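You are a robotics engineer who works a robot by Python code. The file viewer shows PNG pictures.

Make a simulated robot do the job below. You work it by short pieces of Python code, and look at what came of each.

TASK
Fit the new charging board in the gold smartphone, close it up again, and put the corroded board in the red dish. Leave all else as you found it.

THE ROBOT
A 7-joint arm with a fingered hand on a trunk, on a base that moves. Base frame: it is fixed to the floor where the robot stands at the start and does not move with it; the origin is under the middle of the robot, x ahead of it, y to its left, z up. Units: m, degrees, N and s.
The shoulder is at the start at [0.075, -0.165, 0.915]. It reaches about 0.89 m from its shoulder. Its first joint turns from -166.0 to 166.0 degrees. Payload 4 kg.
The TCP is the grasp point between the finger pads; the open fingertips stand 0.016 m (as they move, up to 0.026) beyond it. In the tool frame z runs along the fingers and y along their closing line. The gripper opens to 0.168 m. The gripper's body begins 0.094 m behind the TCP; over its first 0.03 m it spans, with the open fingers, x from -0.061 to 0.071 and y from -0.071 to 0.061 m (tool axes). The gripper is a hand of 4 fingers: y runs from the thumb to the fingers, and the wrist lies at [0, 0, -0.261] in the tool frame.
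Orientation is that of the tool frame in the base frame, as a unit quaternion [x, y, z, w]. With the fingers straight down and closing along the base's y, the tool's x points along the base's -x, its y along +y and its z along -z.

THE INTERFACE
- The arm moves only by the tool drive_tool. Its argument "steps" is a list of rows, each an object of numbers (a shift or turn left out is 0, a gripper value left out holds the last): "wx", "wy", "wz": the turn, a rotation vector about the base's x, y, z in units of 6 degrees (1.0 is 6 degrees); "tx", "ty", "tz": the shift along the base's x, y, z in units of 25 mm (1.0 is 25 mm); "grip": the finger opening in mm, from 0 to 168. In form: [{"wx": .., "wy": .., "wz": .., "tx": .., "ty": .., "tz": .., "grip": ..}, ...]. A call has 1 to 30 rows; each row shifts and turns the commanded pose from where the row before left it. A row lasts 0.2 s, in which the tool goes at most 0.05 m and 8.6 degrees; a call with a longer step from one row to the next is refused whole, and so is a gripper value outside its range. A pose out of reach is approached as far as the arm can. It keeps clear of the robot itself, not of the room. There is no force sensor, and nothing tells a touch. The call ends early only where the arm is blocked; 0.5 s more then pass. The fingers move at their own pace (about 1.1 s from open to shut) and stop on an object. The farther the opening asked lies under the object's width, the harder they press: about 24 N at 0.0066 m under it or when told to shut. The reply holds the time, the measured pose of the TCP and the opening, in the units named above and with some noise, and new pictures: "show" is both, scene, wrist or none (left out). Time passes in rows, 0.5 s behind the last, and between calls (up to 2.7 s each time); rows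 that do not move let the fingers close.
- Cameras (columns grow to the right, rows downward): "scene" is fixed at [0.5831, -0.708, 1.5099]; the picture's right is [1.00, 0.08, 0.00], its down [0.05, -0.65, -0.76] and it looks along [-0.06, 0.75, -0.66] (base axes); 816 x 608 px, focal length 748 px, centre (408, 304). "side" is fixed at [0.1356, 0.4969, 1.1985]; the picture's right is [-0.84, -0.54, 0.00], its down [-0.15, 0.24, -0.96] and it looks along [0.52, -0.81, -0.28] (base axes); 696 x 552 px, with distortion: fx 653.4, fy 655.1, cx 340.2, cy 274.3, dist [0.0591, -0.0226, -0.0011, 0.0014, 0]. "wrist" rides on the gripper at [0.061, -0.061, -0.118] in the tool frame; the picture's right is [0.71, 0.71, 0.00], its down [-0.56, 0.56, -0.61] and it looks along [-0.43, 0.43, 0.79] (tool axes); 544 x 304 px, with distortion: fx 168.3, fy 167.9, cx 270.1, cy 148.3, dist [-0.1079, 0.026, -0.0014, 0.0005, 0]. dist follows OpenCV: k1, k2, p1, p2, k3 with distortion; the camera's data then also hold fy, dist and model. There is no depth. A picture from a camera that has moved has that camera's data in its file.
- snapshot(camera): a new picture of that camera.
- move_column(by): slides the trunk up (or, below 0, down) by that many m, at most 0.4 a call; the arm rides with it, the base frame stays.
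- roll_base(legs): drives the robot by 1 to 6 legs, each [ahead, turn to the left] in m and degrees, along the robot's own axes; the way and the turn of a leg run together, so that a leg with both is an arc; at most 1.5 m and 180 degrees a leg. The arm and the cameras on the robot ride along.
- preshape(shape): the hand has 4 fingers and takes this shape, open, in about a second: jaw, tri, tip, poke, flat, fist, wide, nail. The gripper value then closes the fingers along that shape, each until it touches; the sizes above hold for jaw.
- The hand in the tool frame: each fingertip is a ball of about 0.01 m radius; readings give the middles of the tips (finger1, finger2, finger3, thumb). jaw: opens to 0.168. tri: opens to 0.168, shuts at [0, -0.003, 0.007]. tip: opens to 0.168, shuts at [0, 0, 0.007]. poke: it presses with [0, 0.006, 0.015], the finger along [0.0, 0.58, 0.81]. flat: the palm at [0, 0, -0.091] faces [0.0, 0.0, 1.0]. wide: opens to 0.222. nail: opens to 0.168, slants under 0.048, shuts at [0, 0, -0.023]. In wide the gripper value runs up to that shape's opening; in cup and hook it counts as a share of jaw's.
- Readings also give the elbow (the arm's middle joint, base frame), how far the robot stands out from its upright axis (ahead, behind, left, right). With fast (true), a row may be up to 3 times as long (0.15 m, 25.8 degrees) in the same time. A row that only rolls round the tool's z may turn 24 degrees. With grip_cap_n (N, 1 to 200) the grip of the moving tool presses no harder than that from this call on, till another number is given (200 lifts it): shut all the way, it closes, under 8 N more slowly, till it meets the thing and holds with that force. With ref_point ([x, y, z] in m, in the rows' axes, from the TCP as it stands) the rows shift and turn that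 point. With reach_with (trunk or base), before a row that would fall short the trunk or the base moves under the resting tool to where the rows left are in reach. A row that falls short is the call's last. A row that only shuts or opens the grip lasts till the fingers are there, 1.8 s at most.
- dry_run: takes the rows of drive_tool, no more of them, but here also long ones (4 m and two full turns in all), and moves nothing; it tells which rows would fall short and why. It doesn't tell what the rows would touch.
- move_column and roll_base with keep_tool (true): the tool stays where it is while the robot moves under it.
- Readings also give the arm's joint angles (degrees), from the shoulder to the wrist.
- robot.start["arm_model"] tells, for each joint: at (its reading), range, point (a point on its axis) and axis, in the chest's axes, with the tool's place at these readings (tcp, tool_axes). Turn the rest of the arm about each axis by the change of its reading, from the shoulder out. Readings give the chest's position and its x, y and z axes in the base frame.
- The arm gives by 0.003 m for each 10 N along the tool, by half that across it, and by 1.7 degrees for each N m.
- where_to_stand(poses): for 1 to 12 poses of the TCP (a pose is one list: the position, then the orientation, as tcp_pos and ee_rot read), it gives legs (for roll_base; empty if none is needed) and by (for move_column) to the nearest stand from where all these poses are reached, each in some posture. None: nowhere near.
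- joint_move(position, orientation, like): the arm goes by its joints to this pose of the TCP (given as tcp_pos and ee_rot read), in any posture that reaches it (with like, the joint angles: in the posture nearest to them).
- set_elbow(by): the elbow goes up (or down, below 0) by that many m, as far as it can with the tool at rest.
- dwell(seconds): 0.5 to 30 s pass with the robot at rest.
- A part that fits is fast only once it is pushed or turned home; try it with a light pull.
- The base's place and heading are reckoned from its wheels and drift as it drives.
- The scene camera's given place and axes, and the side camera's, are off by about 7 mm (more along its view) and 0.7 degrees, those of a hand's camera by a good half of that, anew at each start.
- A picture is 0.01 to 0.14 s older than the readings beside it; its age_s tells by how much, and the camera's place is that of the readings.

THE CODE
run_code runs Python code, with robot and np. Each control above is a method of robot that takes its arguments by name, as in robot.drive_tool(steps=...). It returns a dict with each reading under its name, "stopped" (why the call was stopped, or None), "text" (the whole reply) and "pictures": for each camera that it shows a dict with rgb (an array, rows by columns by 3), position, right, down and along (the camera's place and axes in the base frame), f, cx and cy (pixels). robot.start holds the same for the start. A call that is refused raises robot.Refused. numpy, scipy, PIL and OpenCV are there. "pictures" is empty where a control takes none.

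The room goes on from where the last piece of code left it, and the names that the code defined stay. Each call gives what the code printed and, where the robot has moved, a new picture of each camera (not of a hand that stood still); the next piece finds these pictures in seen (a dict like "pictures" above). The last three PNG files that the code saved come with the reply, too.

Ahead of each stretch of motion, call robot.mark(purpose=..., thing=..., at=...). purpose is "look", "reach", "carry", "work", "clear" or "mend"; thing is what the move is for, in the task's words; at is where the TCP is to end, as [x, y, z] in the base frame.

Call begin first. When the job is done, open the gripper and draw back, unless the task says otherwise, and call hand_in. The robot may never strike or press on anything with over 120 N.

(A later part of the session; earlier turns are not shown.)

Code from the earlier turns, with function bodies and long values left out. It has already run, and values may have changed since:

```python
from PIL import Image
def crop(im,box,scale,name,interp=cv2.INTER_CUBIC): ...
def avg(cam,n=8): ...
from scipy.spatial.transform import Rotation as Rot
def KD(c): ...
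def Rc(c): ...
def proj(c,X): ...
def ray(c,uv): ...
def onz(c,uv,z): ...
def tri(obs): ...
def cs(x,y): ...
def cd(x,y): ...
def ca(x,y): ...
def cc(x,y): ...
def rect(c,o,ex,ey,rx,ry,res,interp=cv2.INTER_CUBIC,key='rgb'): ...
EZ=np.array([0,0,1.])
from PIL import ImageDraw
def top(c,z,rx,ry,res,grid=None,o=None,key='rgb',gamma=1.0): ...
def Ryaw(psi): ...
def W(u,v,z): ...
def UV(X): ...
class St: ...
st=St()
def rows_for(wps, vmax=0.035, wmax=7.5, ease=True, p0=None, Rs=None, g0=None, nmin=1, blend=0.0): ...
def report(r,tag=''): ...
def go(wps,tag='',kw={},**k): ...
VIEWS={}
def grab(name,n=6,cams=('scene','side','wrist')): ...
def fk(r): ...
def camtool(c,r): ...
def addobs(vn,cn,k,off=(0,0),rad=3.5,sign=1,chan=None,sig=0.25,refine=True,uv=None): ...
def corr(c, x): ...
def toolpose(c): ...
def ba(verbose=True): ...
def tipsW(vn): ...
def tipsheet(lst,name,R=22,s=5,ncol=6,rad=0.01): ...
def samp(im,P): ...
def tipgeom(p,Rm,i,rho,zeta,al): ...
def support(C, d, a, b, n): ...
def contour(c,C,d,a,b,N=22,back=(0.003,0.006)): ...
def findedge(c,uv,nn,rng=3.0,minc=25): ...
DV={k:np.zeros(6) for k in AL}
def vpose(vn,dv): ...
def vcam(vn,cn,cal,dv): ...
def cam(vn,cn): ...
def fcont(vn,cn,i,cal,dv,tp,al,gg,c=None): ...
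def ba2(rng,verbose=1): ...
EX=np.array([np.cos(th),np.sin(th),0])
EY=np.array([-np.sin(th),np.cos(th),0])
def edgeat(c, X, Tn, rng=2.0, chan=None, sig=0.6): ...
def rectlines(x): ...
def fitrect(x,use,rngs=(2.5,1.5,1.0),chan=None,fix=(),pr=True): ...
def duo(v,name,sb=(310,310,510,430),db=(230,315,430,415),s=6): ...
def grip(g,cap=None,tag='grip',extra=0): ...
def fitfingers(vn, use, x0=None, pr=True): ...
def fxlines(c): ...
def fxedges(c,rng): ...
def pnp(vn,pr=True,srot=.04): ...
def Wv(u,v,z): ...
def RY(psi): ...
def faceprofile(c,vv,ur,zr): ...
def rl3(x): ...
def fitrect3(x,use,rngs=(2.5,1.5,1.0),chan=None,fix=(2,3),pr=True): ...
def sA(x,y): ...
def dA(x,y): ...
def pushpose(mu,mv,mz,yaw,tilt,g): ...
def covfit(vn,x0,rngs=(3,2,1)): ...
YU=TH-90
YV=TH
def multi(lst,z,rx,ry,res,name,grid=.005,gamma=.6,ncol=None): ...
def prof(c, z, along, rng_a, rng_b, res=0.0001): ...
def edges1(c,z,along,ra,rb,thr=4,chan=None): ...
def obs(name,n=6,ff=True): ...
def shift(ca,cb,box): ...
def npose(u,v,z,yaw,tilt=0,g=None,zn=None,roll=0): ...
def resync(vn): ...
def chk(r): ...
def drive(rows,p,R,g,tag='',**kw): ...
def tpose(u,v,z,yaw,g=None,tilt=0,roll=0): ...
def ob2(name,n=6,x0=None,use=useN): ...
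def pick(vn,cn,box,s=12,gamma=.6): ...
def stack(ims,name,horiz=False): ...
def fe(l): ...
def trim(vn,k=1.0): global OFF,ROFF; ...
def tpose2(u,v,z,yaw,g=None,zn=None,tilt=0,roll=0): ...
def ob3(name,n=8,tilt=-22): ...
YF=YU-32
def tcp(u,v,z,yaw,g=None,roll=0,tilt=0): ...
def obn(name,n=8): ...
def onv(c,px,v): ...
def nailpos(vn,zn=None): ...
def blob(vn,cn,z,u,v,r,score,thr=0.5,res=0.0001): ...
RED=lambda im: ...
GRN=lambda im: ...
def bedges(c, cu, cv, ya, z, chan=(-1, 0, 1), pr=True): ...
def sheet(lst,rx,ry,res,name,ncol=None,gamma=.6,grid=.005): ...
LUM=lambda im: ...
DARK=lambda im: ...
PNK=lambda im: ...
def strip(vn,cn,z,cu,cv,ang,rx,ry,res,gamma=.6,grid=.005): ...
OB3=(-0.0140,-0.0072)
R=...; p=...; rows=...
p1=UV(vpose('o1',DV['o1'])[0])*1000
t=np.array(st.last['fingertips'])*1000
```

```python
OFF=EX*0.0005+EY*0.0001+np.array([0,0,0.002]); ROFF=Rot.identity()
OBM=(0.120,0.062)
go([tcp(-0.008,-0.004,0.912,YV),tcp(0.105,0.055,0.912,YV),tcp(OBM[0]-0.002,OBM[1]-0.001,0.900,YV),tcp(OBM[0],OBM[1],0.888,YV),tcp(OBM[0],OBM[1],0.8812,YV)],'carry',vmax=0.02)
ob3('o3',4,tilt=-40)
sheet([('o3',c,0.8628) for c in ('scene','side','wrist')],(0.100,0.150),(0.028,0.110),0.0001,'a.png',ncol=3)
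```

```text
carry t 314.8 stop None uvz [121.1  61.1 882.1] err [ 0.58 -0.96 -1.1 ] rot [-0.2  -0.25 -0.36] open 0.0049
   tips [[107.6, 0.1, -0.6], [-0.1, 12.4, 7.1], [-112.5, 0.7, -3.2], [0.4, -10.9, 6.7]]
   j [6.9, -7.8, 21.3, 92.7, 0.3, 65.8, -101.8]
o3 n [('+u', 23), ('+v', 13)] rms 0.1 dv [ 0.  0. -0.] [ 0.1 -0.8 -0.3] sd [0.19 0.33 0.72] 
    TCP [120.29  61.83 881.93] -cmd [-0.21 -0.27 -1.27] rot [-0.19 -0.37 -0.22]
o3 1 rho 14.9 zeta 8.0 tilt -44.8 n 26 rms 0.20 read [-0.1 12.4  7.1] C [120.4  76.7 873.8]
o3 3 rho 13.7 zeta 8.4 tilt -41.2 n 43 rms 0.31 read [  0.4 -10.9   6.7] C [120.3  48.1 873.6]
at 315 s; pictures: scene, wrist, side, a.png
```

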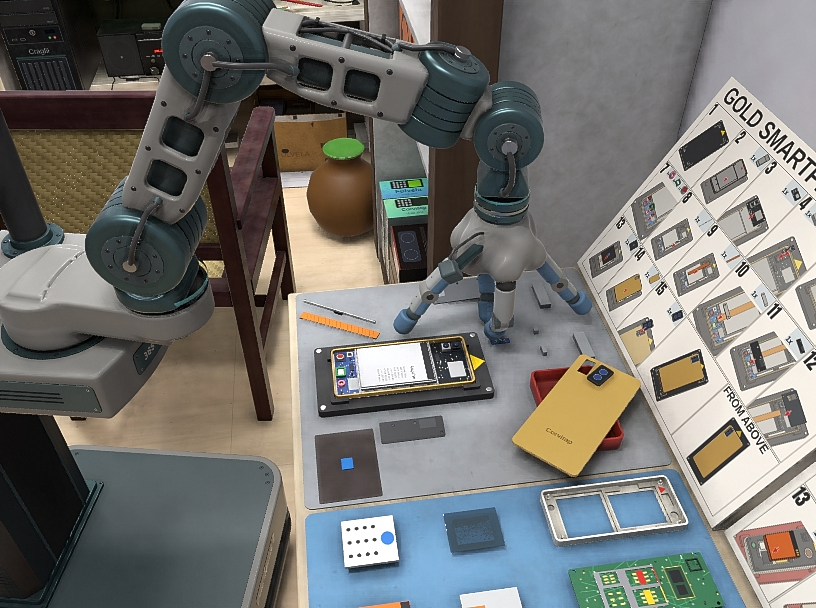

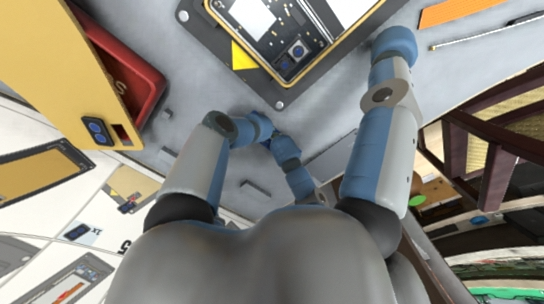

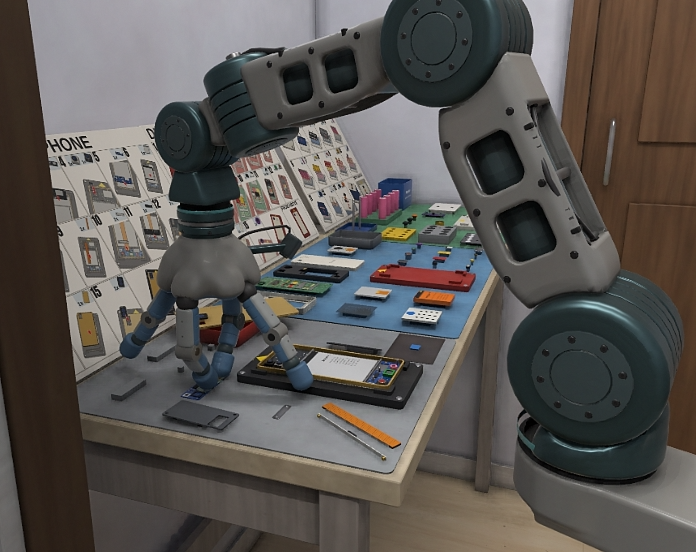

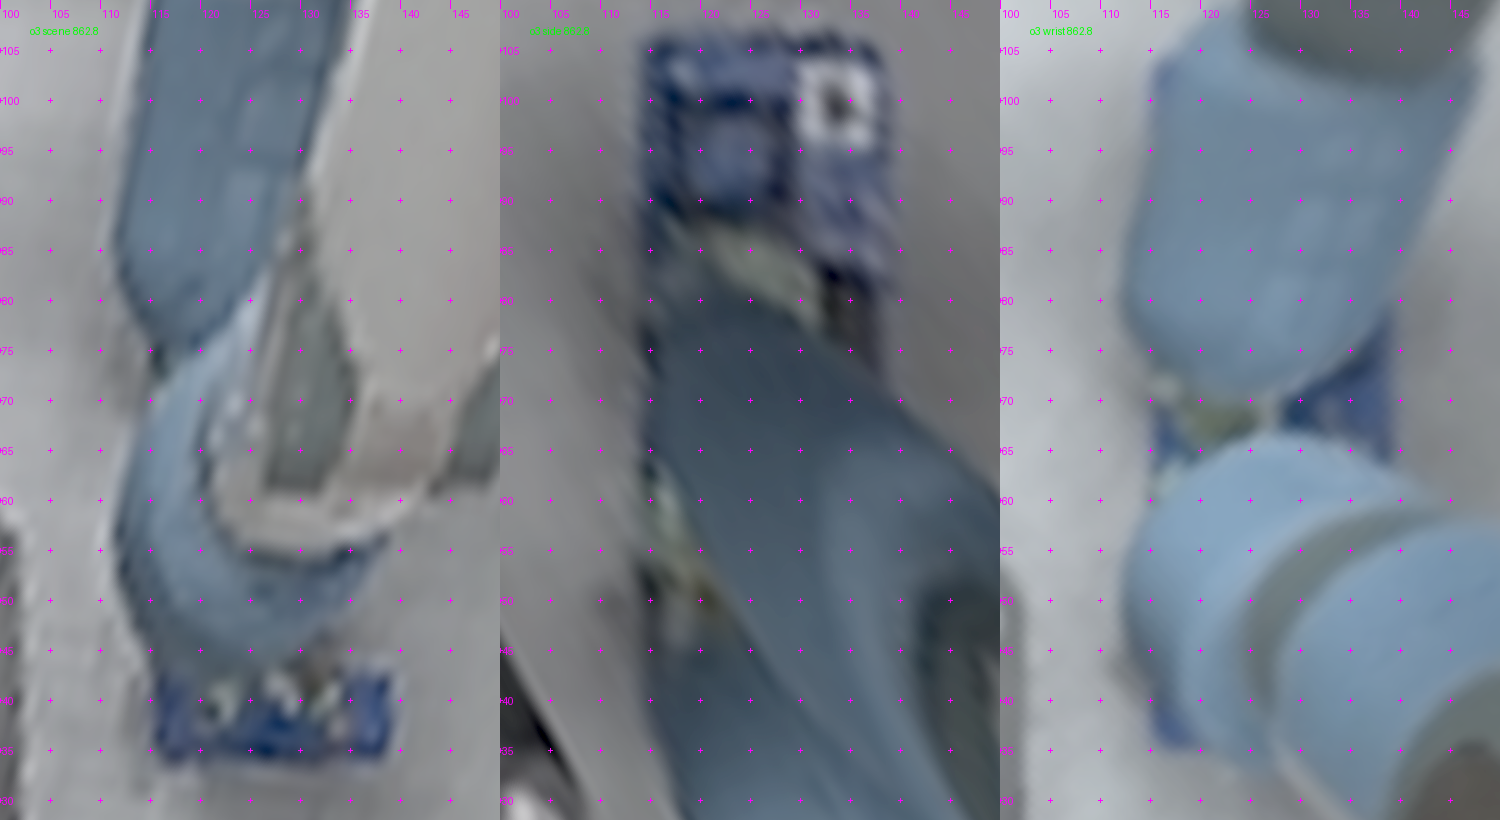

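```python
robot.mark(purpose='clear',thing='corroded board',at=list(map(float,W(0.120,0.062,0.895))))
grip(11,4,'open')
CX2=(-0.0637,0.1227)
robot.mark(purpose='reach',thing='antenna lead',at=list(map(float,W(CX2[0],CX2[1],0.882))))
OFF=EX*(-0.0006)+EY*0.0003+np.array([0,0,0.002]); ROFF=Rot.identity()
go([(st.p+np.array([0,0,0.014]),None,11),tcp(0.105,0.067,0.912,YV-8,20),tcp(0.02,0.095,0.915,YV-62,87),tcp(CX2[0]+0.006,CX2[1]-0.002,0.908,YF+4,87),tcp(CX2[0],CX2[1],0.900,YF,87),tcp(CX2[0],CX2[1],0.889,YF,87)],'to coax',vmax=0.02,wmax=8.3,kw=dict(grip_cap_n=10))
ob3('c0',10)
stack([strip('c0',c,0.8657,-0.0649,0.1208,-32,(-0.066,0.066),(-0.014,0.016),0.00009) for c in ('scene','side','wrist')],'a.png')
```

```text
open t 315.5 stop None uvz [121.   61.3 882. ] err [ 0.5  -0.84 -1.2 ] rot [-0.19 -0.37 -0.36] open 0.0114
   tips [[122.9, -0.5, -12.4], [-0.1, 14.3, 5.8], [-123.2, -0.1, -11.4], [0.0, -13.3, 5.6]]
   j [6.9, -7.8, 21.1, 92.8, 0.4, 65.7, -101.8]
to coax t 319.9 stop None uvz [-65.  123.1 889.9] err [-0.73  0.09 -1.1 ] rot [-0.32  0.05 -0.05] open 0.0867
   tips [[123.8, 0.1, -12.7], [-0.3, 53.5, 6.8], [-124.0, -0.9, -12.6], [0.1, -53.2, 7.5]]
   j [-13.6, 22.1, -18.9, 137.4, 0.9, 61.6, 10.0]
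c0 n [('+u', 1), ('-u', 25), ('+v', 16), ('-v', 2)] rms 0.15 dv [ 0.01  0.01 -0.01] [-1.7  0.5 -1.5] sd [0.16 0.53 0.49] 
    TCP [-64.93 122.59 889.1 ] -cmd [-0.63 -0.41 -1.9 ] rot [-0.51  0.09 -0.03]
c0 1 rho 56.0 zeta 7.8 tilt -20.9 n 47 rms 0.29 read [-0.3 53.5  6.8] C [-17.5  92.8 881.4]
c0 3 rho 55.8 zeta 6.5 tilt -24.1 n 51 rms 0.28 read [  0.1 -53.2   7.5] C [-112.3  152.1  882.5]
at 320 s; pictures: scene, wrist, side, a.png
```

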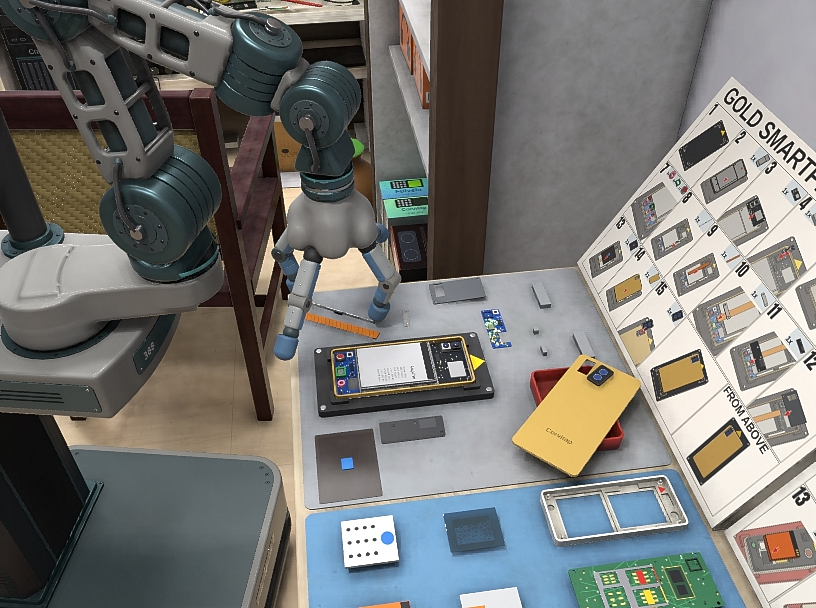

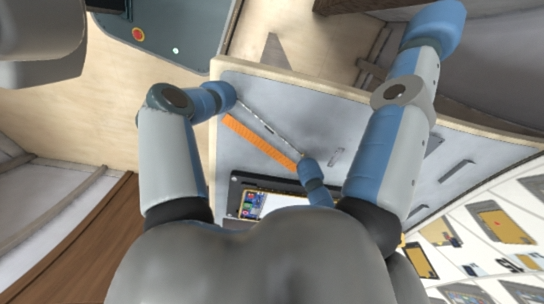

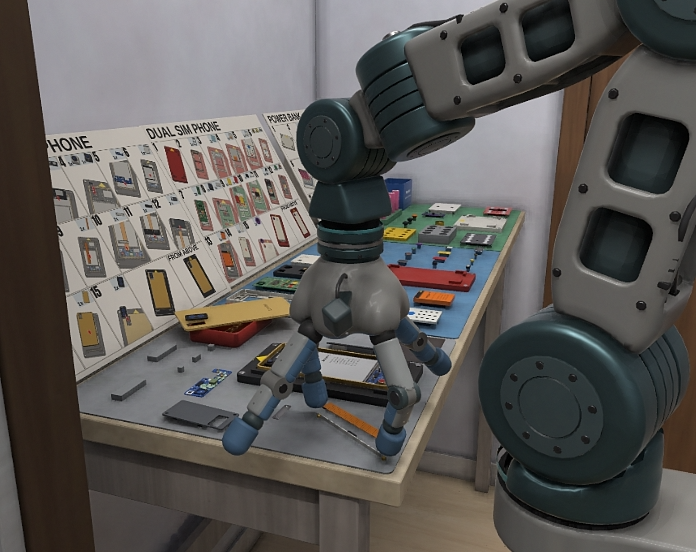

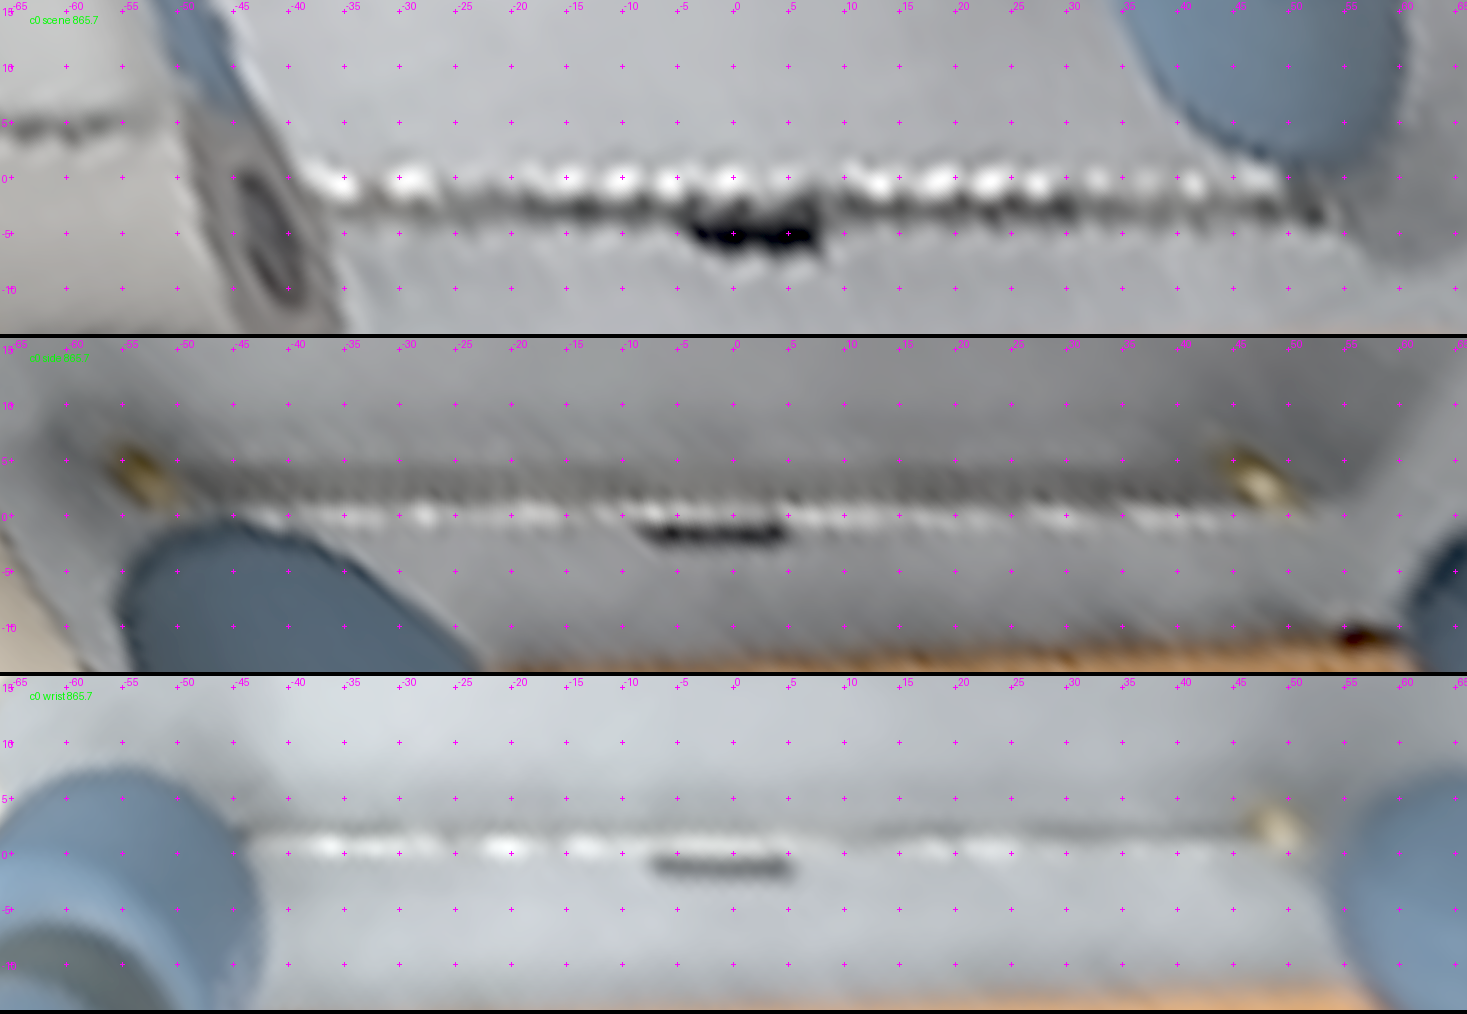

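```python
V1=np.cos(np.radians(-32))*EX+np.sin(np.radians(-32))*EY; V2=np.cross(EZ,V1)
go([(st.p+V2*0.0008+V1*0.0002+np.array([0,0,-0.0078]),None,None)],'down',vmax=0.003)
ob3('c1',10)
stack([strip('c1',c,0.8657,-0.0649,0.1208,-32,(-0.066,0.066),(-0.014,0.016),0.00009) for c in ('scene','side','wrist')],'a.png')
for vn in ['cx1','cx2','cx3','cx4']:
    print(vn,np.round(UV(vpose(vn,DV[vn])[0])*1000,2),np.round(UV(np.array(VIEWS[vn]['r']['tcp_pos']))*1000,1),VIEWS[vn]['r']['opening'])
```

```text
down t 321.0 stop None uvz [-63.4 122.6 881.4] err [ 0.31 -0.95 -1.8 ] rot [-0.32  0.05 -0.05] open 0.0867
   tips [[123.8, 0.1, -12.7], [-0.3, 53.5, 6.8], [-124.0, -0.9, -12.6], [0.1, -53.2, 7.5]]
   j [-13.7, 22.0, -18.0, 138.2, 0.9, 59.9, 10.2]
c1 n [('+u', 2), ('-u', 25), ('+v', 14)] rms 0.14 dv [ 0.    0.   -0.01] [-1.6  0.1 -0.4] sd [0.15 0.51 0.44] 
    TCP [-63.48 123.75 882.04] -cmd [ 0.22  0.17 -1.16] rot [-0.48  0.14 -0.06]
c1 1 rho 56.2 zeta 8.3 tilt -13.7 n 46 rms 0.32 read [-0.3 53.5  6.8] C [-15.9  93.9 873.8]
c1 3 rho 55.7 zeta 7.2 tilt -24.4 n 44 rms 0.39 read [  0.1 -53.2   7.5] C [-110.7  153.2  874.8]
cx1 [ -7.18 -29.52 895.1 ] [ -7.6 -30.5 894.4] 0.087
cx2 [ -7.43 -29.34 898.29] [ -6.2 -28.8 897.5] 0.0794
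cx3 [-60.23 127.88 883.9 ] [-62.7 126.2 882.9] 0.08
Traceback (most recent call last):
  File "code181", line 6, in <module>
    print(vn,np.round(UV(vpose(vn,DV[vn])[0])*1000,2),np.round(UV(np.array(VIEWS[vn]['r']['tcp_pos']))*1000,1),VIEWS[vn]['r']['opening'])
                                  ~~^^^^
KeyError: 'cx4'
at 321 s; pictures: scene, wrist, side, a.png
```

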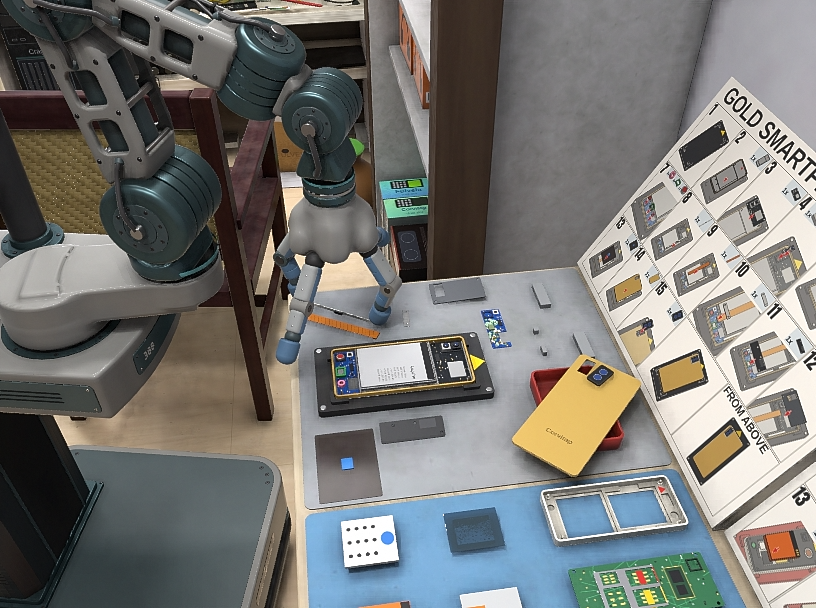

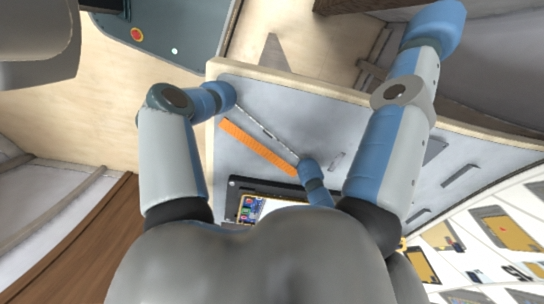

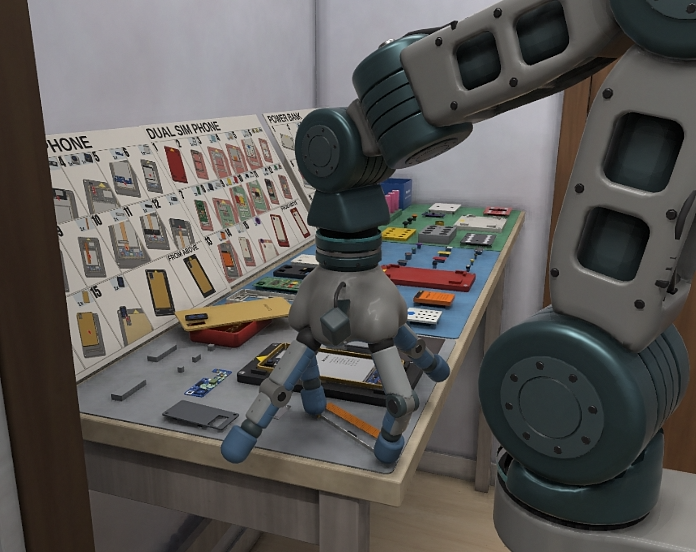

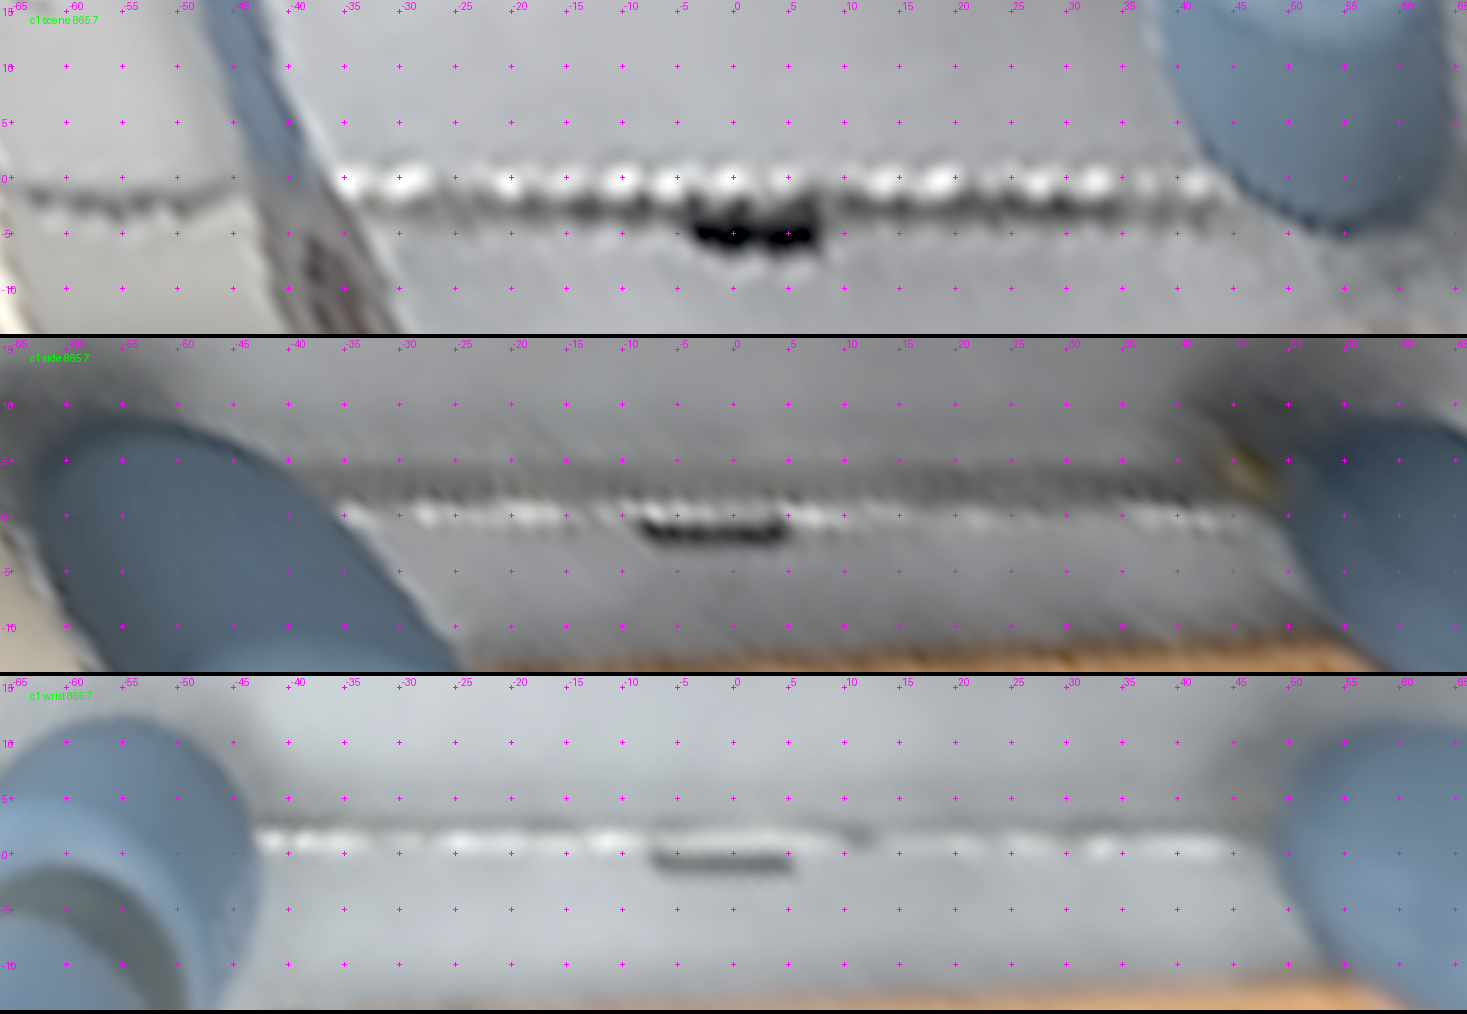

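```python
go([(st.p+np.array([0,0,-0.0007]),None,None)],'touch')
grip(75,3.5,'grip',extra=2)
ob3('c2',6)
robot.mark(purpose='mend',thing='antenna lead, to be rolled upright on the battery',at=list(map(float,W(-0.0073,-0.017,0.897))))
go([(st.p+np.array([0,0,0.007]),None,None)],'lift',vmax=0.003)
ob3('c3',8); dz=UV(vpose('c3',DV['c3'])[0])[2]-UV(vpose('c2',DV['c2'])[0])[2]
stack([strip(v,c,0.8657+d,-0.0649,0.1208,-32,(-0.066,0.066),(-0.010,0.010),0.00009) for v,d in (('c2',0),('c3',dz)) for c in ('scene','side','wrist')],'a.png')
```

```text
touch t 321.4 stop None uvz [-63.3 122.6 880.9] err [ 0.41 -0.97 -1.6 ] rot [-0.41 -0.01 -0.05] open 0.0868
   tips [[123.8, 0.1, -12.7], [-0.3, 53.5, 6.8], [-124.0, -0.9, -12.6], [0.1, -53.2, 7.5]]
   j [-13.7, 22.0, -17.9, 138.3, 0.9, 59.7, 10.2]
grip t 322.5 stop None uvz [-63.4 122.6 880.9] err [ 0.31 -0.95 -1.6 ] rot [-0.41 -0.01 -0.05] open 0.0807
   tips [[114.0, -0.4, -4.5], [-0.1, 50.1, 6.8], [-115.3, 0.2, -5.9], [0.5, -50.1, 6.7]]
   j [-13.7, 22.0, -18.0, 138.3, 0.9, 59.6, 10.2]
c2 n [('+u', 2), ('-u', 25), ('+v', 14), ('-v', 1)] rms 0.15 dv [ 0.   -0.01 -0.01] [-1.  -0.2  0.3] sd [0.15 0.48 0.41] 
    TCP [-63.46 124.08 881.61] -cmd [ 0.24  0.5  -0.89] rot [-0.52  0.06 -0.08]
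c2 1 rho 52.8 zeta 8.8 tilt -21.8 n 44 rms 0.36 read [-0.1 50.1  6.8] C [-18.7  95.9 872.9]
c2 3 rho 52.2 zeta 7.9 tilt -30.9 n 37 rms 0.38 read [  0.5 -50.1   6.7] C [-107.7  151.7  873.7]
lift t 323.6 stop None uvz [-64.2 123.1 887.5] err [-0.5  -0.46 -2.  ] rot [-0.41 -0.01 -0.05] open 0.0804
   tips [[108.8, -0.3, -0.9], [-0.1, 50.1, 6.8], [-110.8, 0.3, -0.7], [-0.2, -49.4, 6.4]]
   j [-13.7, 22.0, -18.6, 137.5, 0.9, 61.1, 10.2]
c3 n [('+u', 1), ('-u', 25), ('+v', 14), ('-v', 2)] rms 0.14 dv [ 0.01 -0.   -0.01] [-0.4 -0.  -0.7] sd [0.16 0.5  0.44] 
    TCP [-63.93 123.93 887.76] -cmd [-0.22  0.36 -1.74] rot [-0.48  0.12  0.06]
c3 1 rho 53.0 zeta 7.8 tilt -14.6 n 47 rms 0.33 read [-0.1 50.1  6.8] C [-19.   95.8 880. ]
c3 3 rho 52.6 zeta 6.9 tilt -26.9 n 49 rms 0.28 read [ -0.2 -49.4   6.4] C [-108.6  151.7  880.8]
at 324 s; pictures: scene, wrist, side, a.png
```

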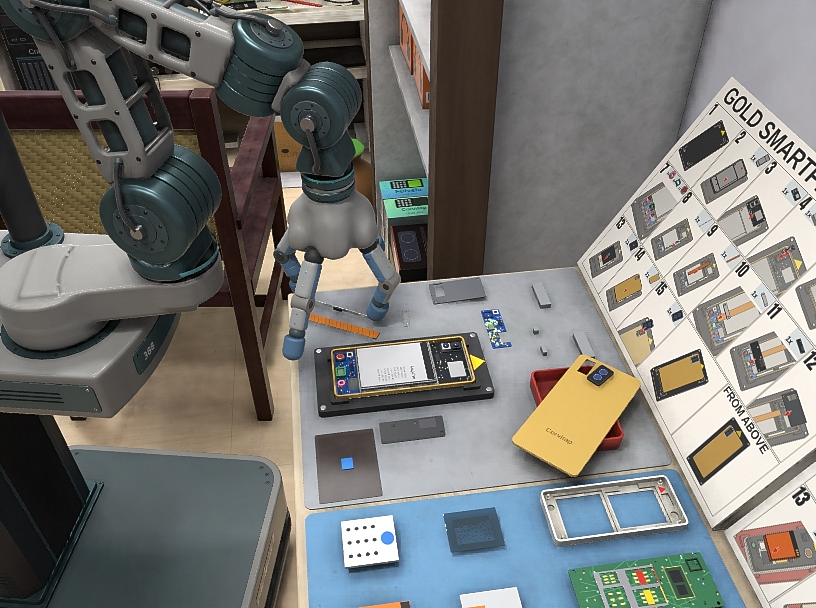

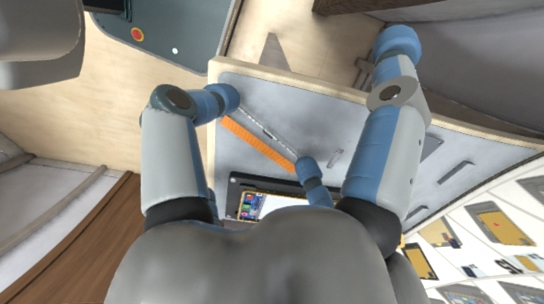

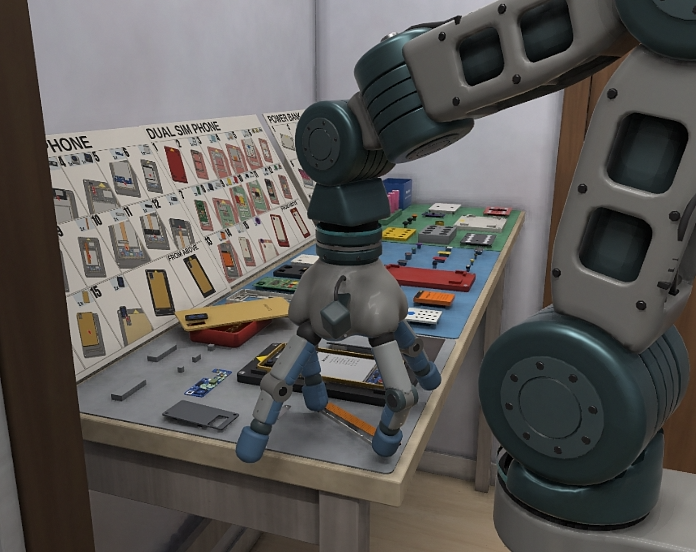

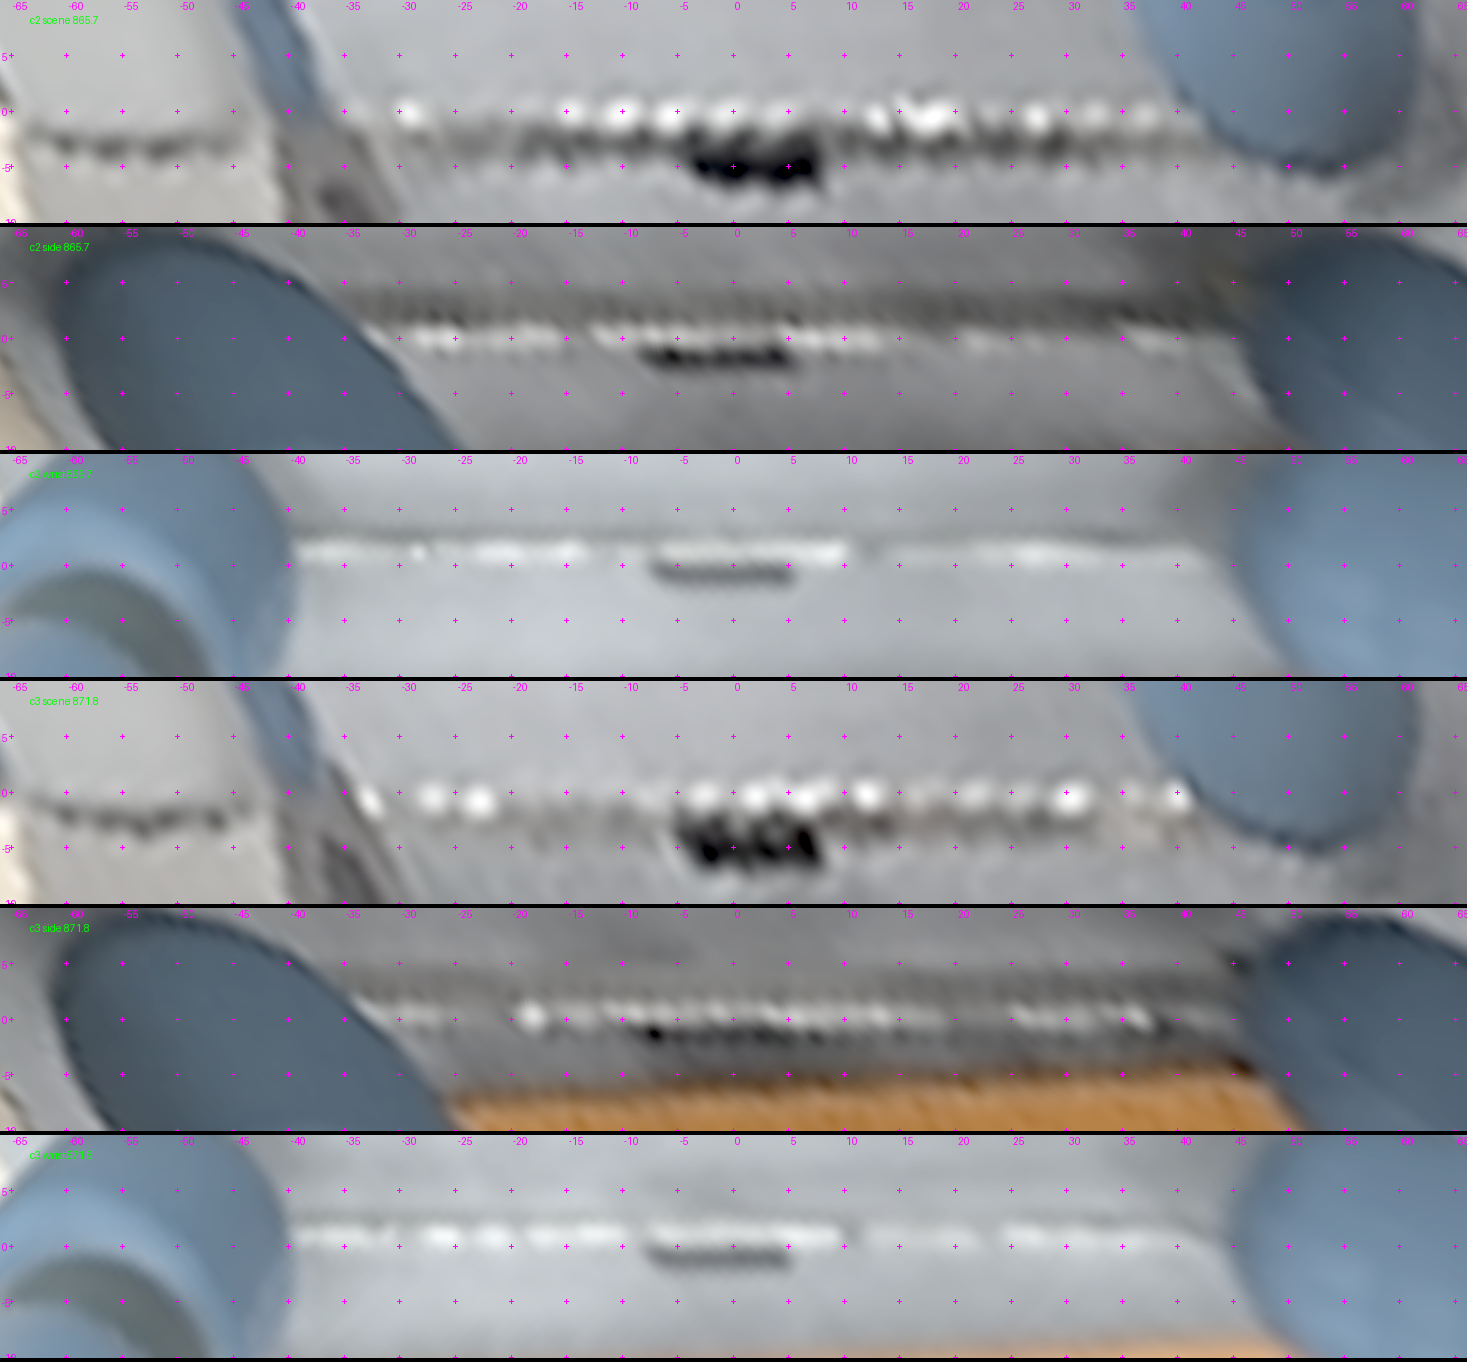

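```python
sheet([('c0','scene',0.8765),('g7','wrist',0.8765),('p0','wrist',0.8765),('o3','side',0.8765),('o3','wrist',0.8765),('g0','wrist',0.8765)],(0.018,0.068),(-0.040,0.026),0.0001,'a.png',ncol=3)
sheet([('c0','scene',0.879),('cx0b','wrist',0.879),('cx0b','scene',0.879),('brk8b','scene',0.879)],(-0.082,0.062),(-0.042,-0.008),0.0001,'b.png',ncol=1)
```

```text
at 324 s; pictures: a.png, b.png
```

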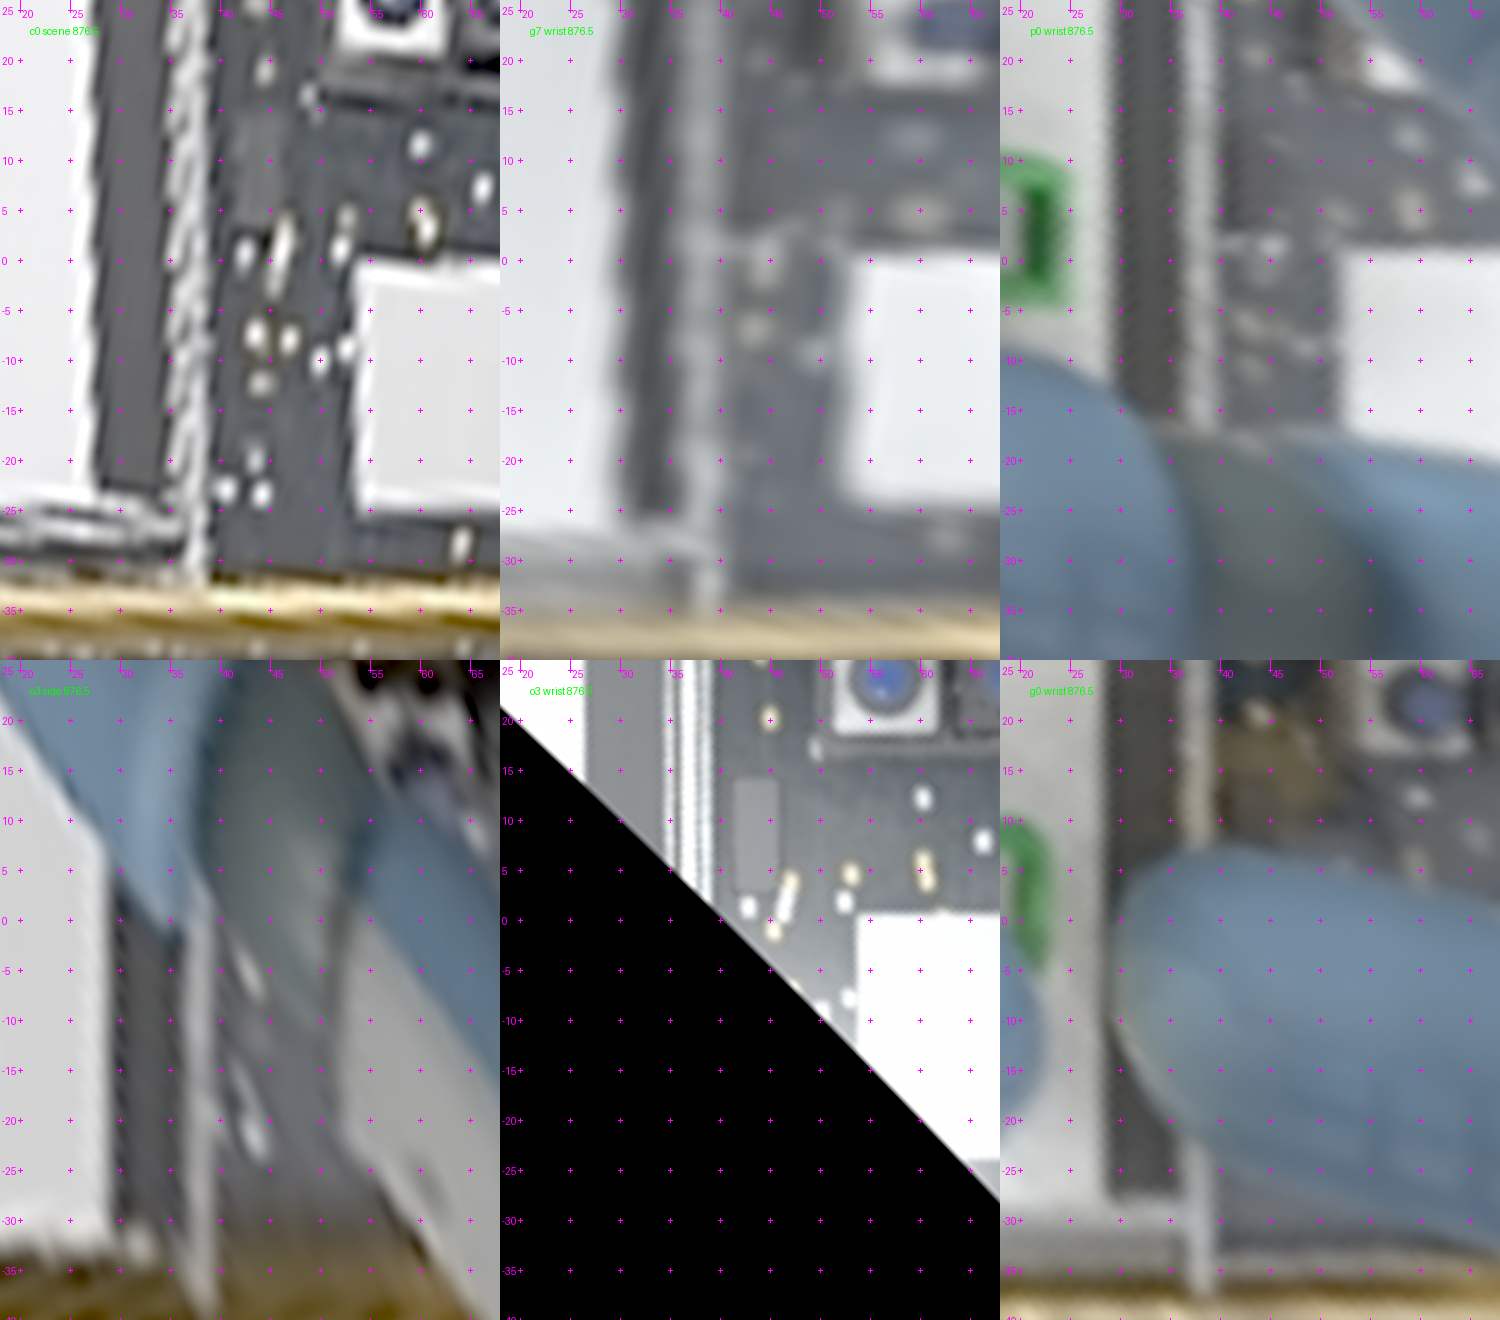

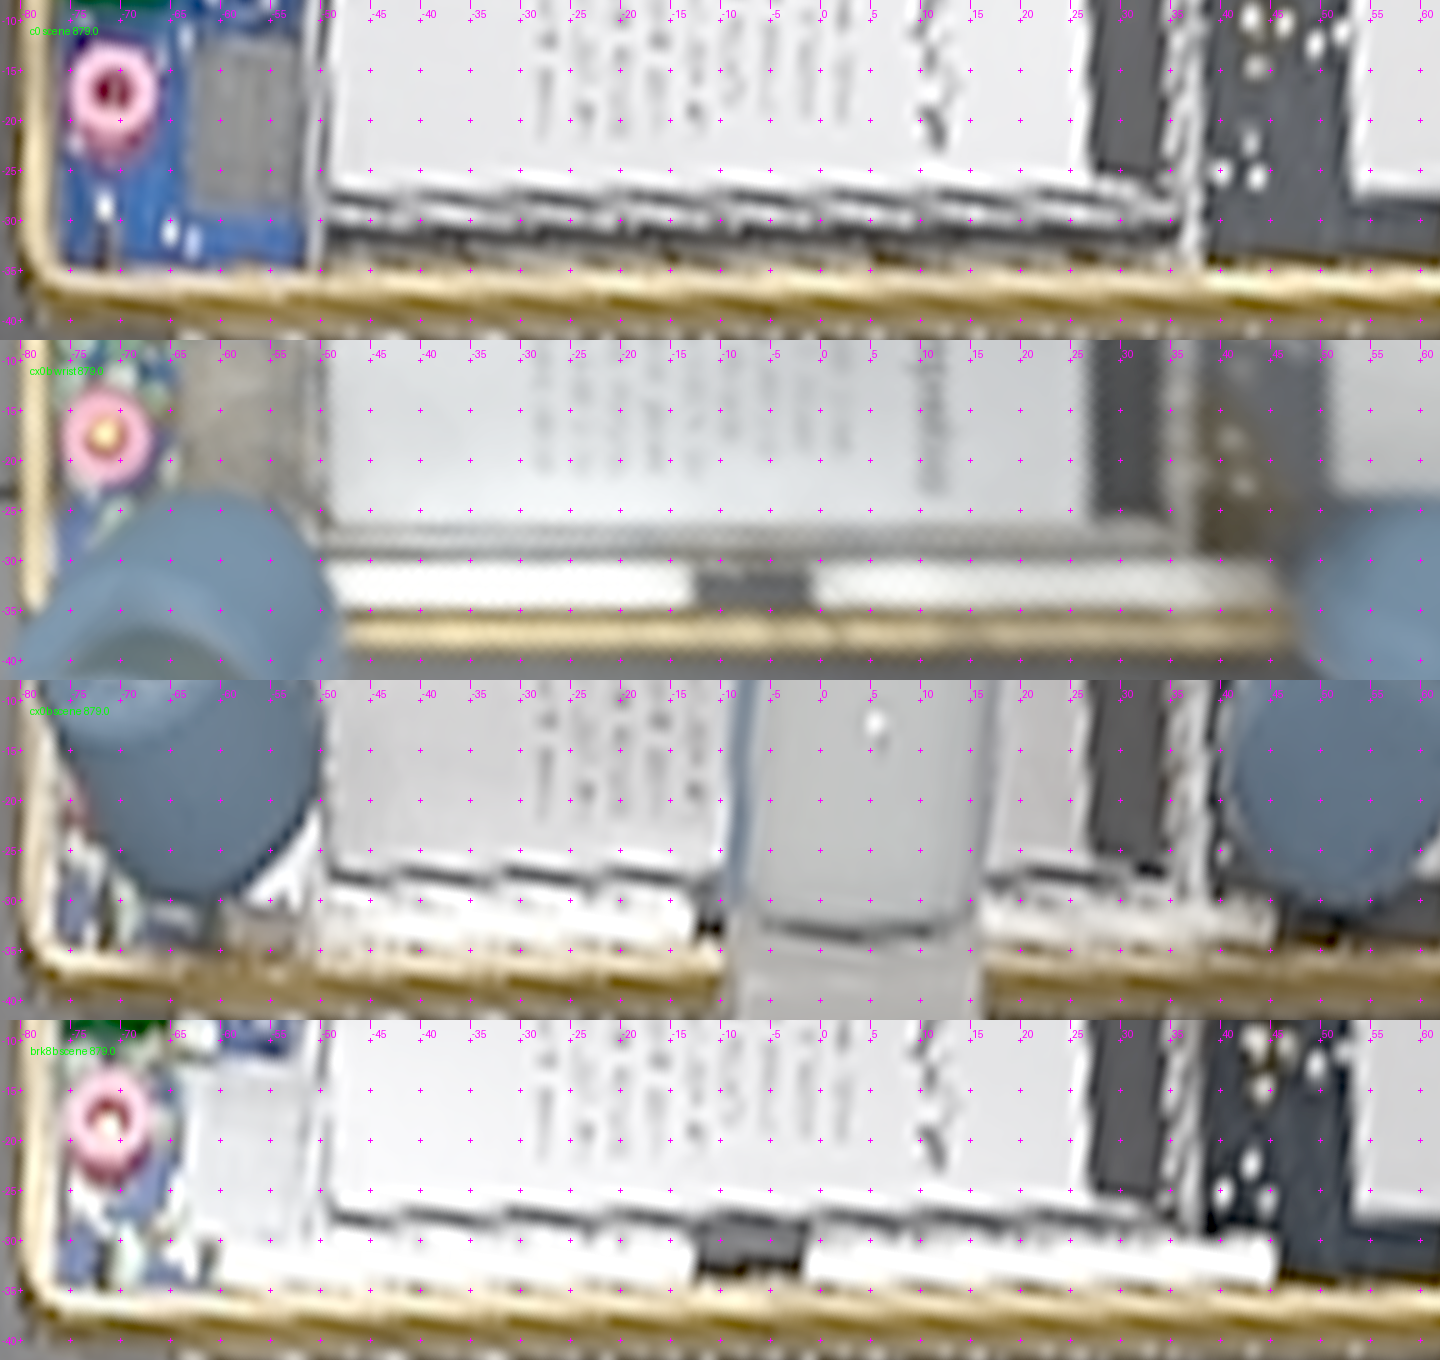

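```python
OFF=EX*(-0.0001)+EY*0.0000+np.array([0,0,0.0018]); ROFF=Rot.from_rotvec(np.radians([0.25,-0.15,0.15]))
RL=(-0.0073,-0.0205)
go([tcp(-0.061,0.118,0.904,YF+1),tcp(-0.052,0.095,0.910,YF+7),tcp(-0.012,-0.010,0.910,YU-2),tcp(RL[0],RL[1],0.905,YU),tcp(RL[0],RL[1],0.8992,YU)],'carry',vmax=0.016)
ob3('c4',8); zz=UV(vpose('c4',DV['c4'])[0])[2]-0.0155
stack([strip('c4',c,zz,-0.0073,-0.0225,0,(-0.066,0.066),(-0.012,0.012),0.00009) for c in ('scene','side','wrist')],'a.png')
```

```text
carry t 326.5 stop None uvz [ -7.  -22.  900.3] err [ 0.44 -1.52 -0.7 ] rot [-0.21 -0.17 -0.33] open 0.0803
   tips [[108.8, -0.3, -0.9], [-0.1, 50.1, 6.8], [-110.8, 0.3, -0.7], [-0.2, -49.4, 6.4]]
   j [6.4, 13.2, 1.5, 115.1, -0.4, 63.0, -31.9]
c4 n [('+u', 9), ('-u', 21), ('+v', 19), ('-v', 17)] rms 0.15 dv [ 0.01 -0.01  0.02] [-1.3 -0.9 -0.8] sd [0.08 0.08 0.16] 
    TCP [ -7.96 -21.18 899.14] -cmd [-0.56 -0.68 -1.86] rot [-0.21 -0.26 -0.29]
c4 1 rho 51.9 zeta 7.0 tilt -27.0 n 39 rms 0.35 read [-0.1 50.1  6.8] C [ 44.  -21.3 892.5]
c4 3 rho 52.3 zeta 6.9 tilt -26.9 n 54 rms 0.35 read [ -0.2 -49.4   6.4] C [-60.2 -21.1 891.9]
at 327 s; pictures: scene, wrist, side, a.png
```

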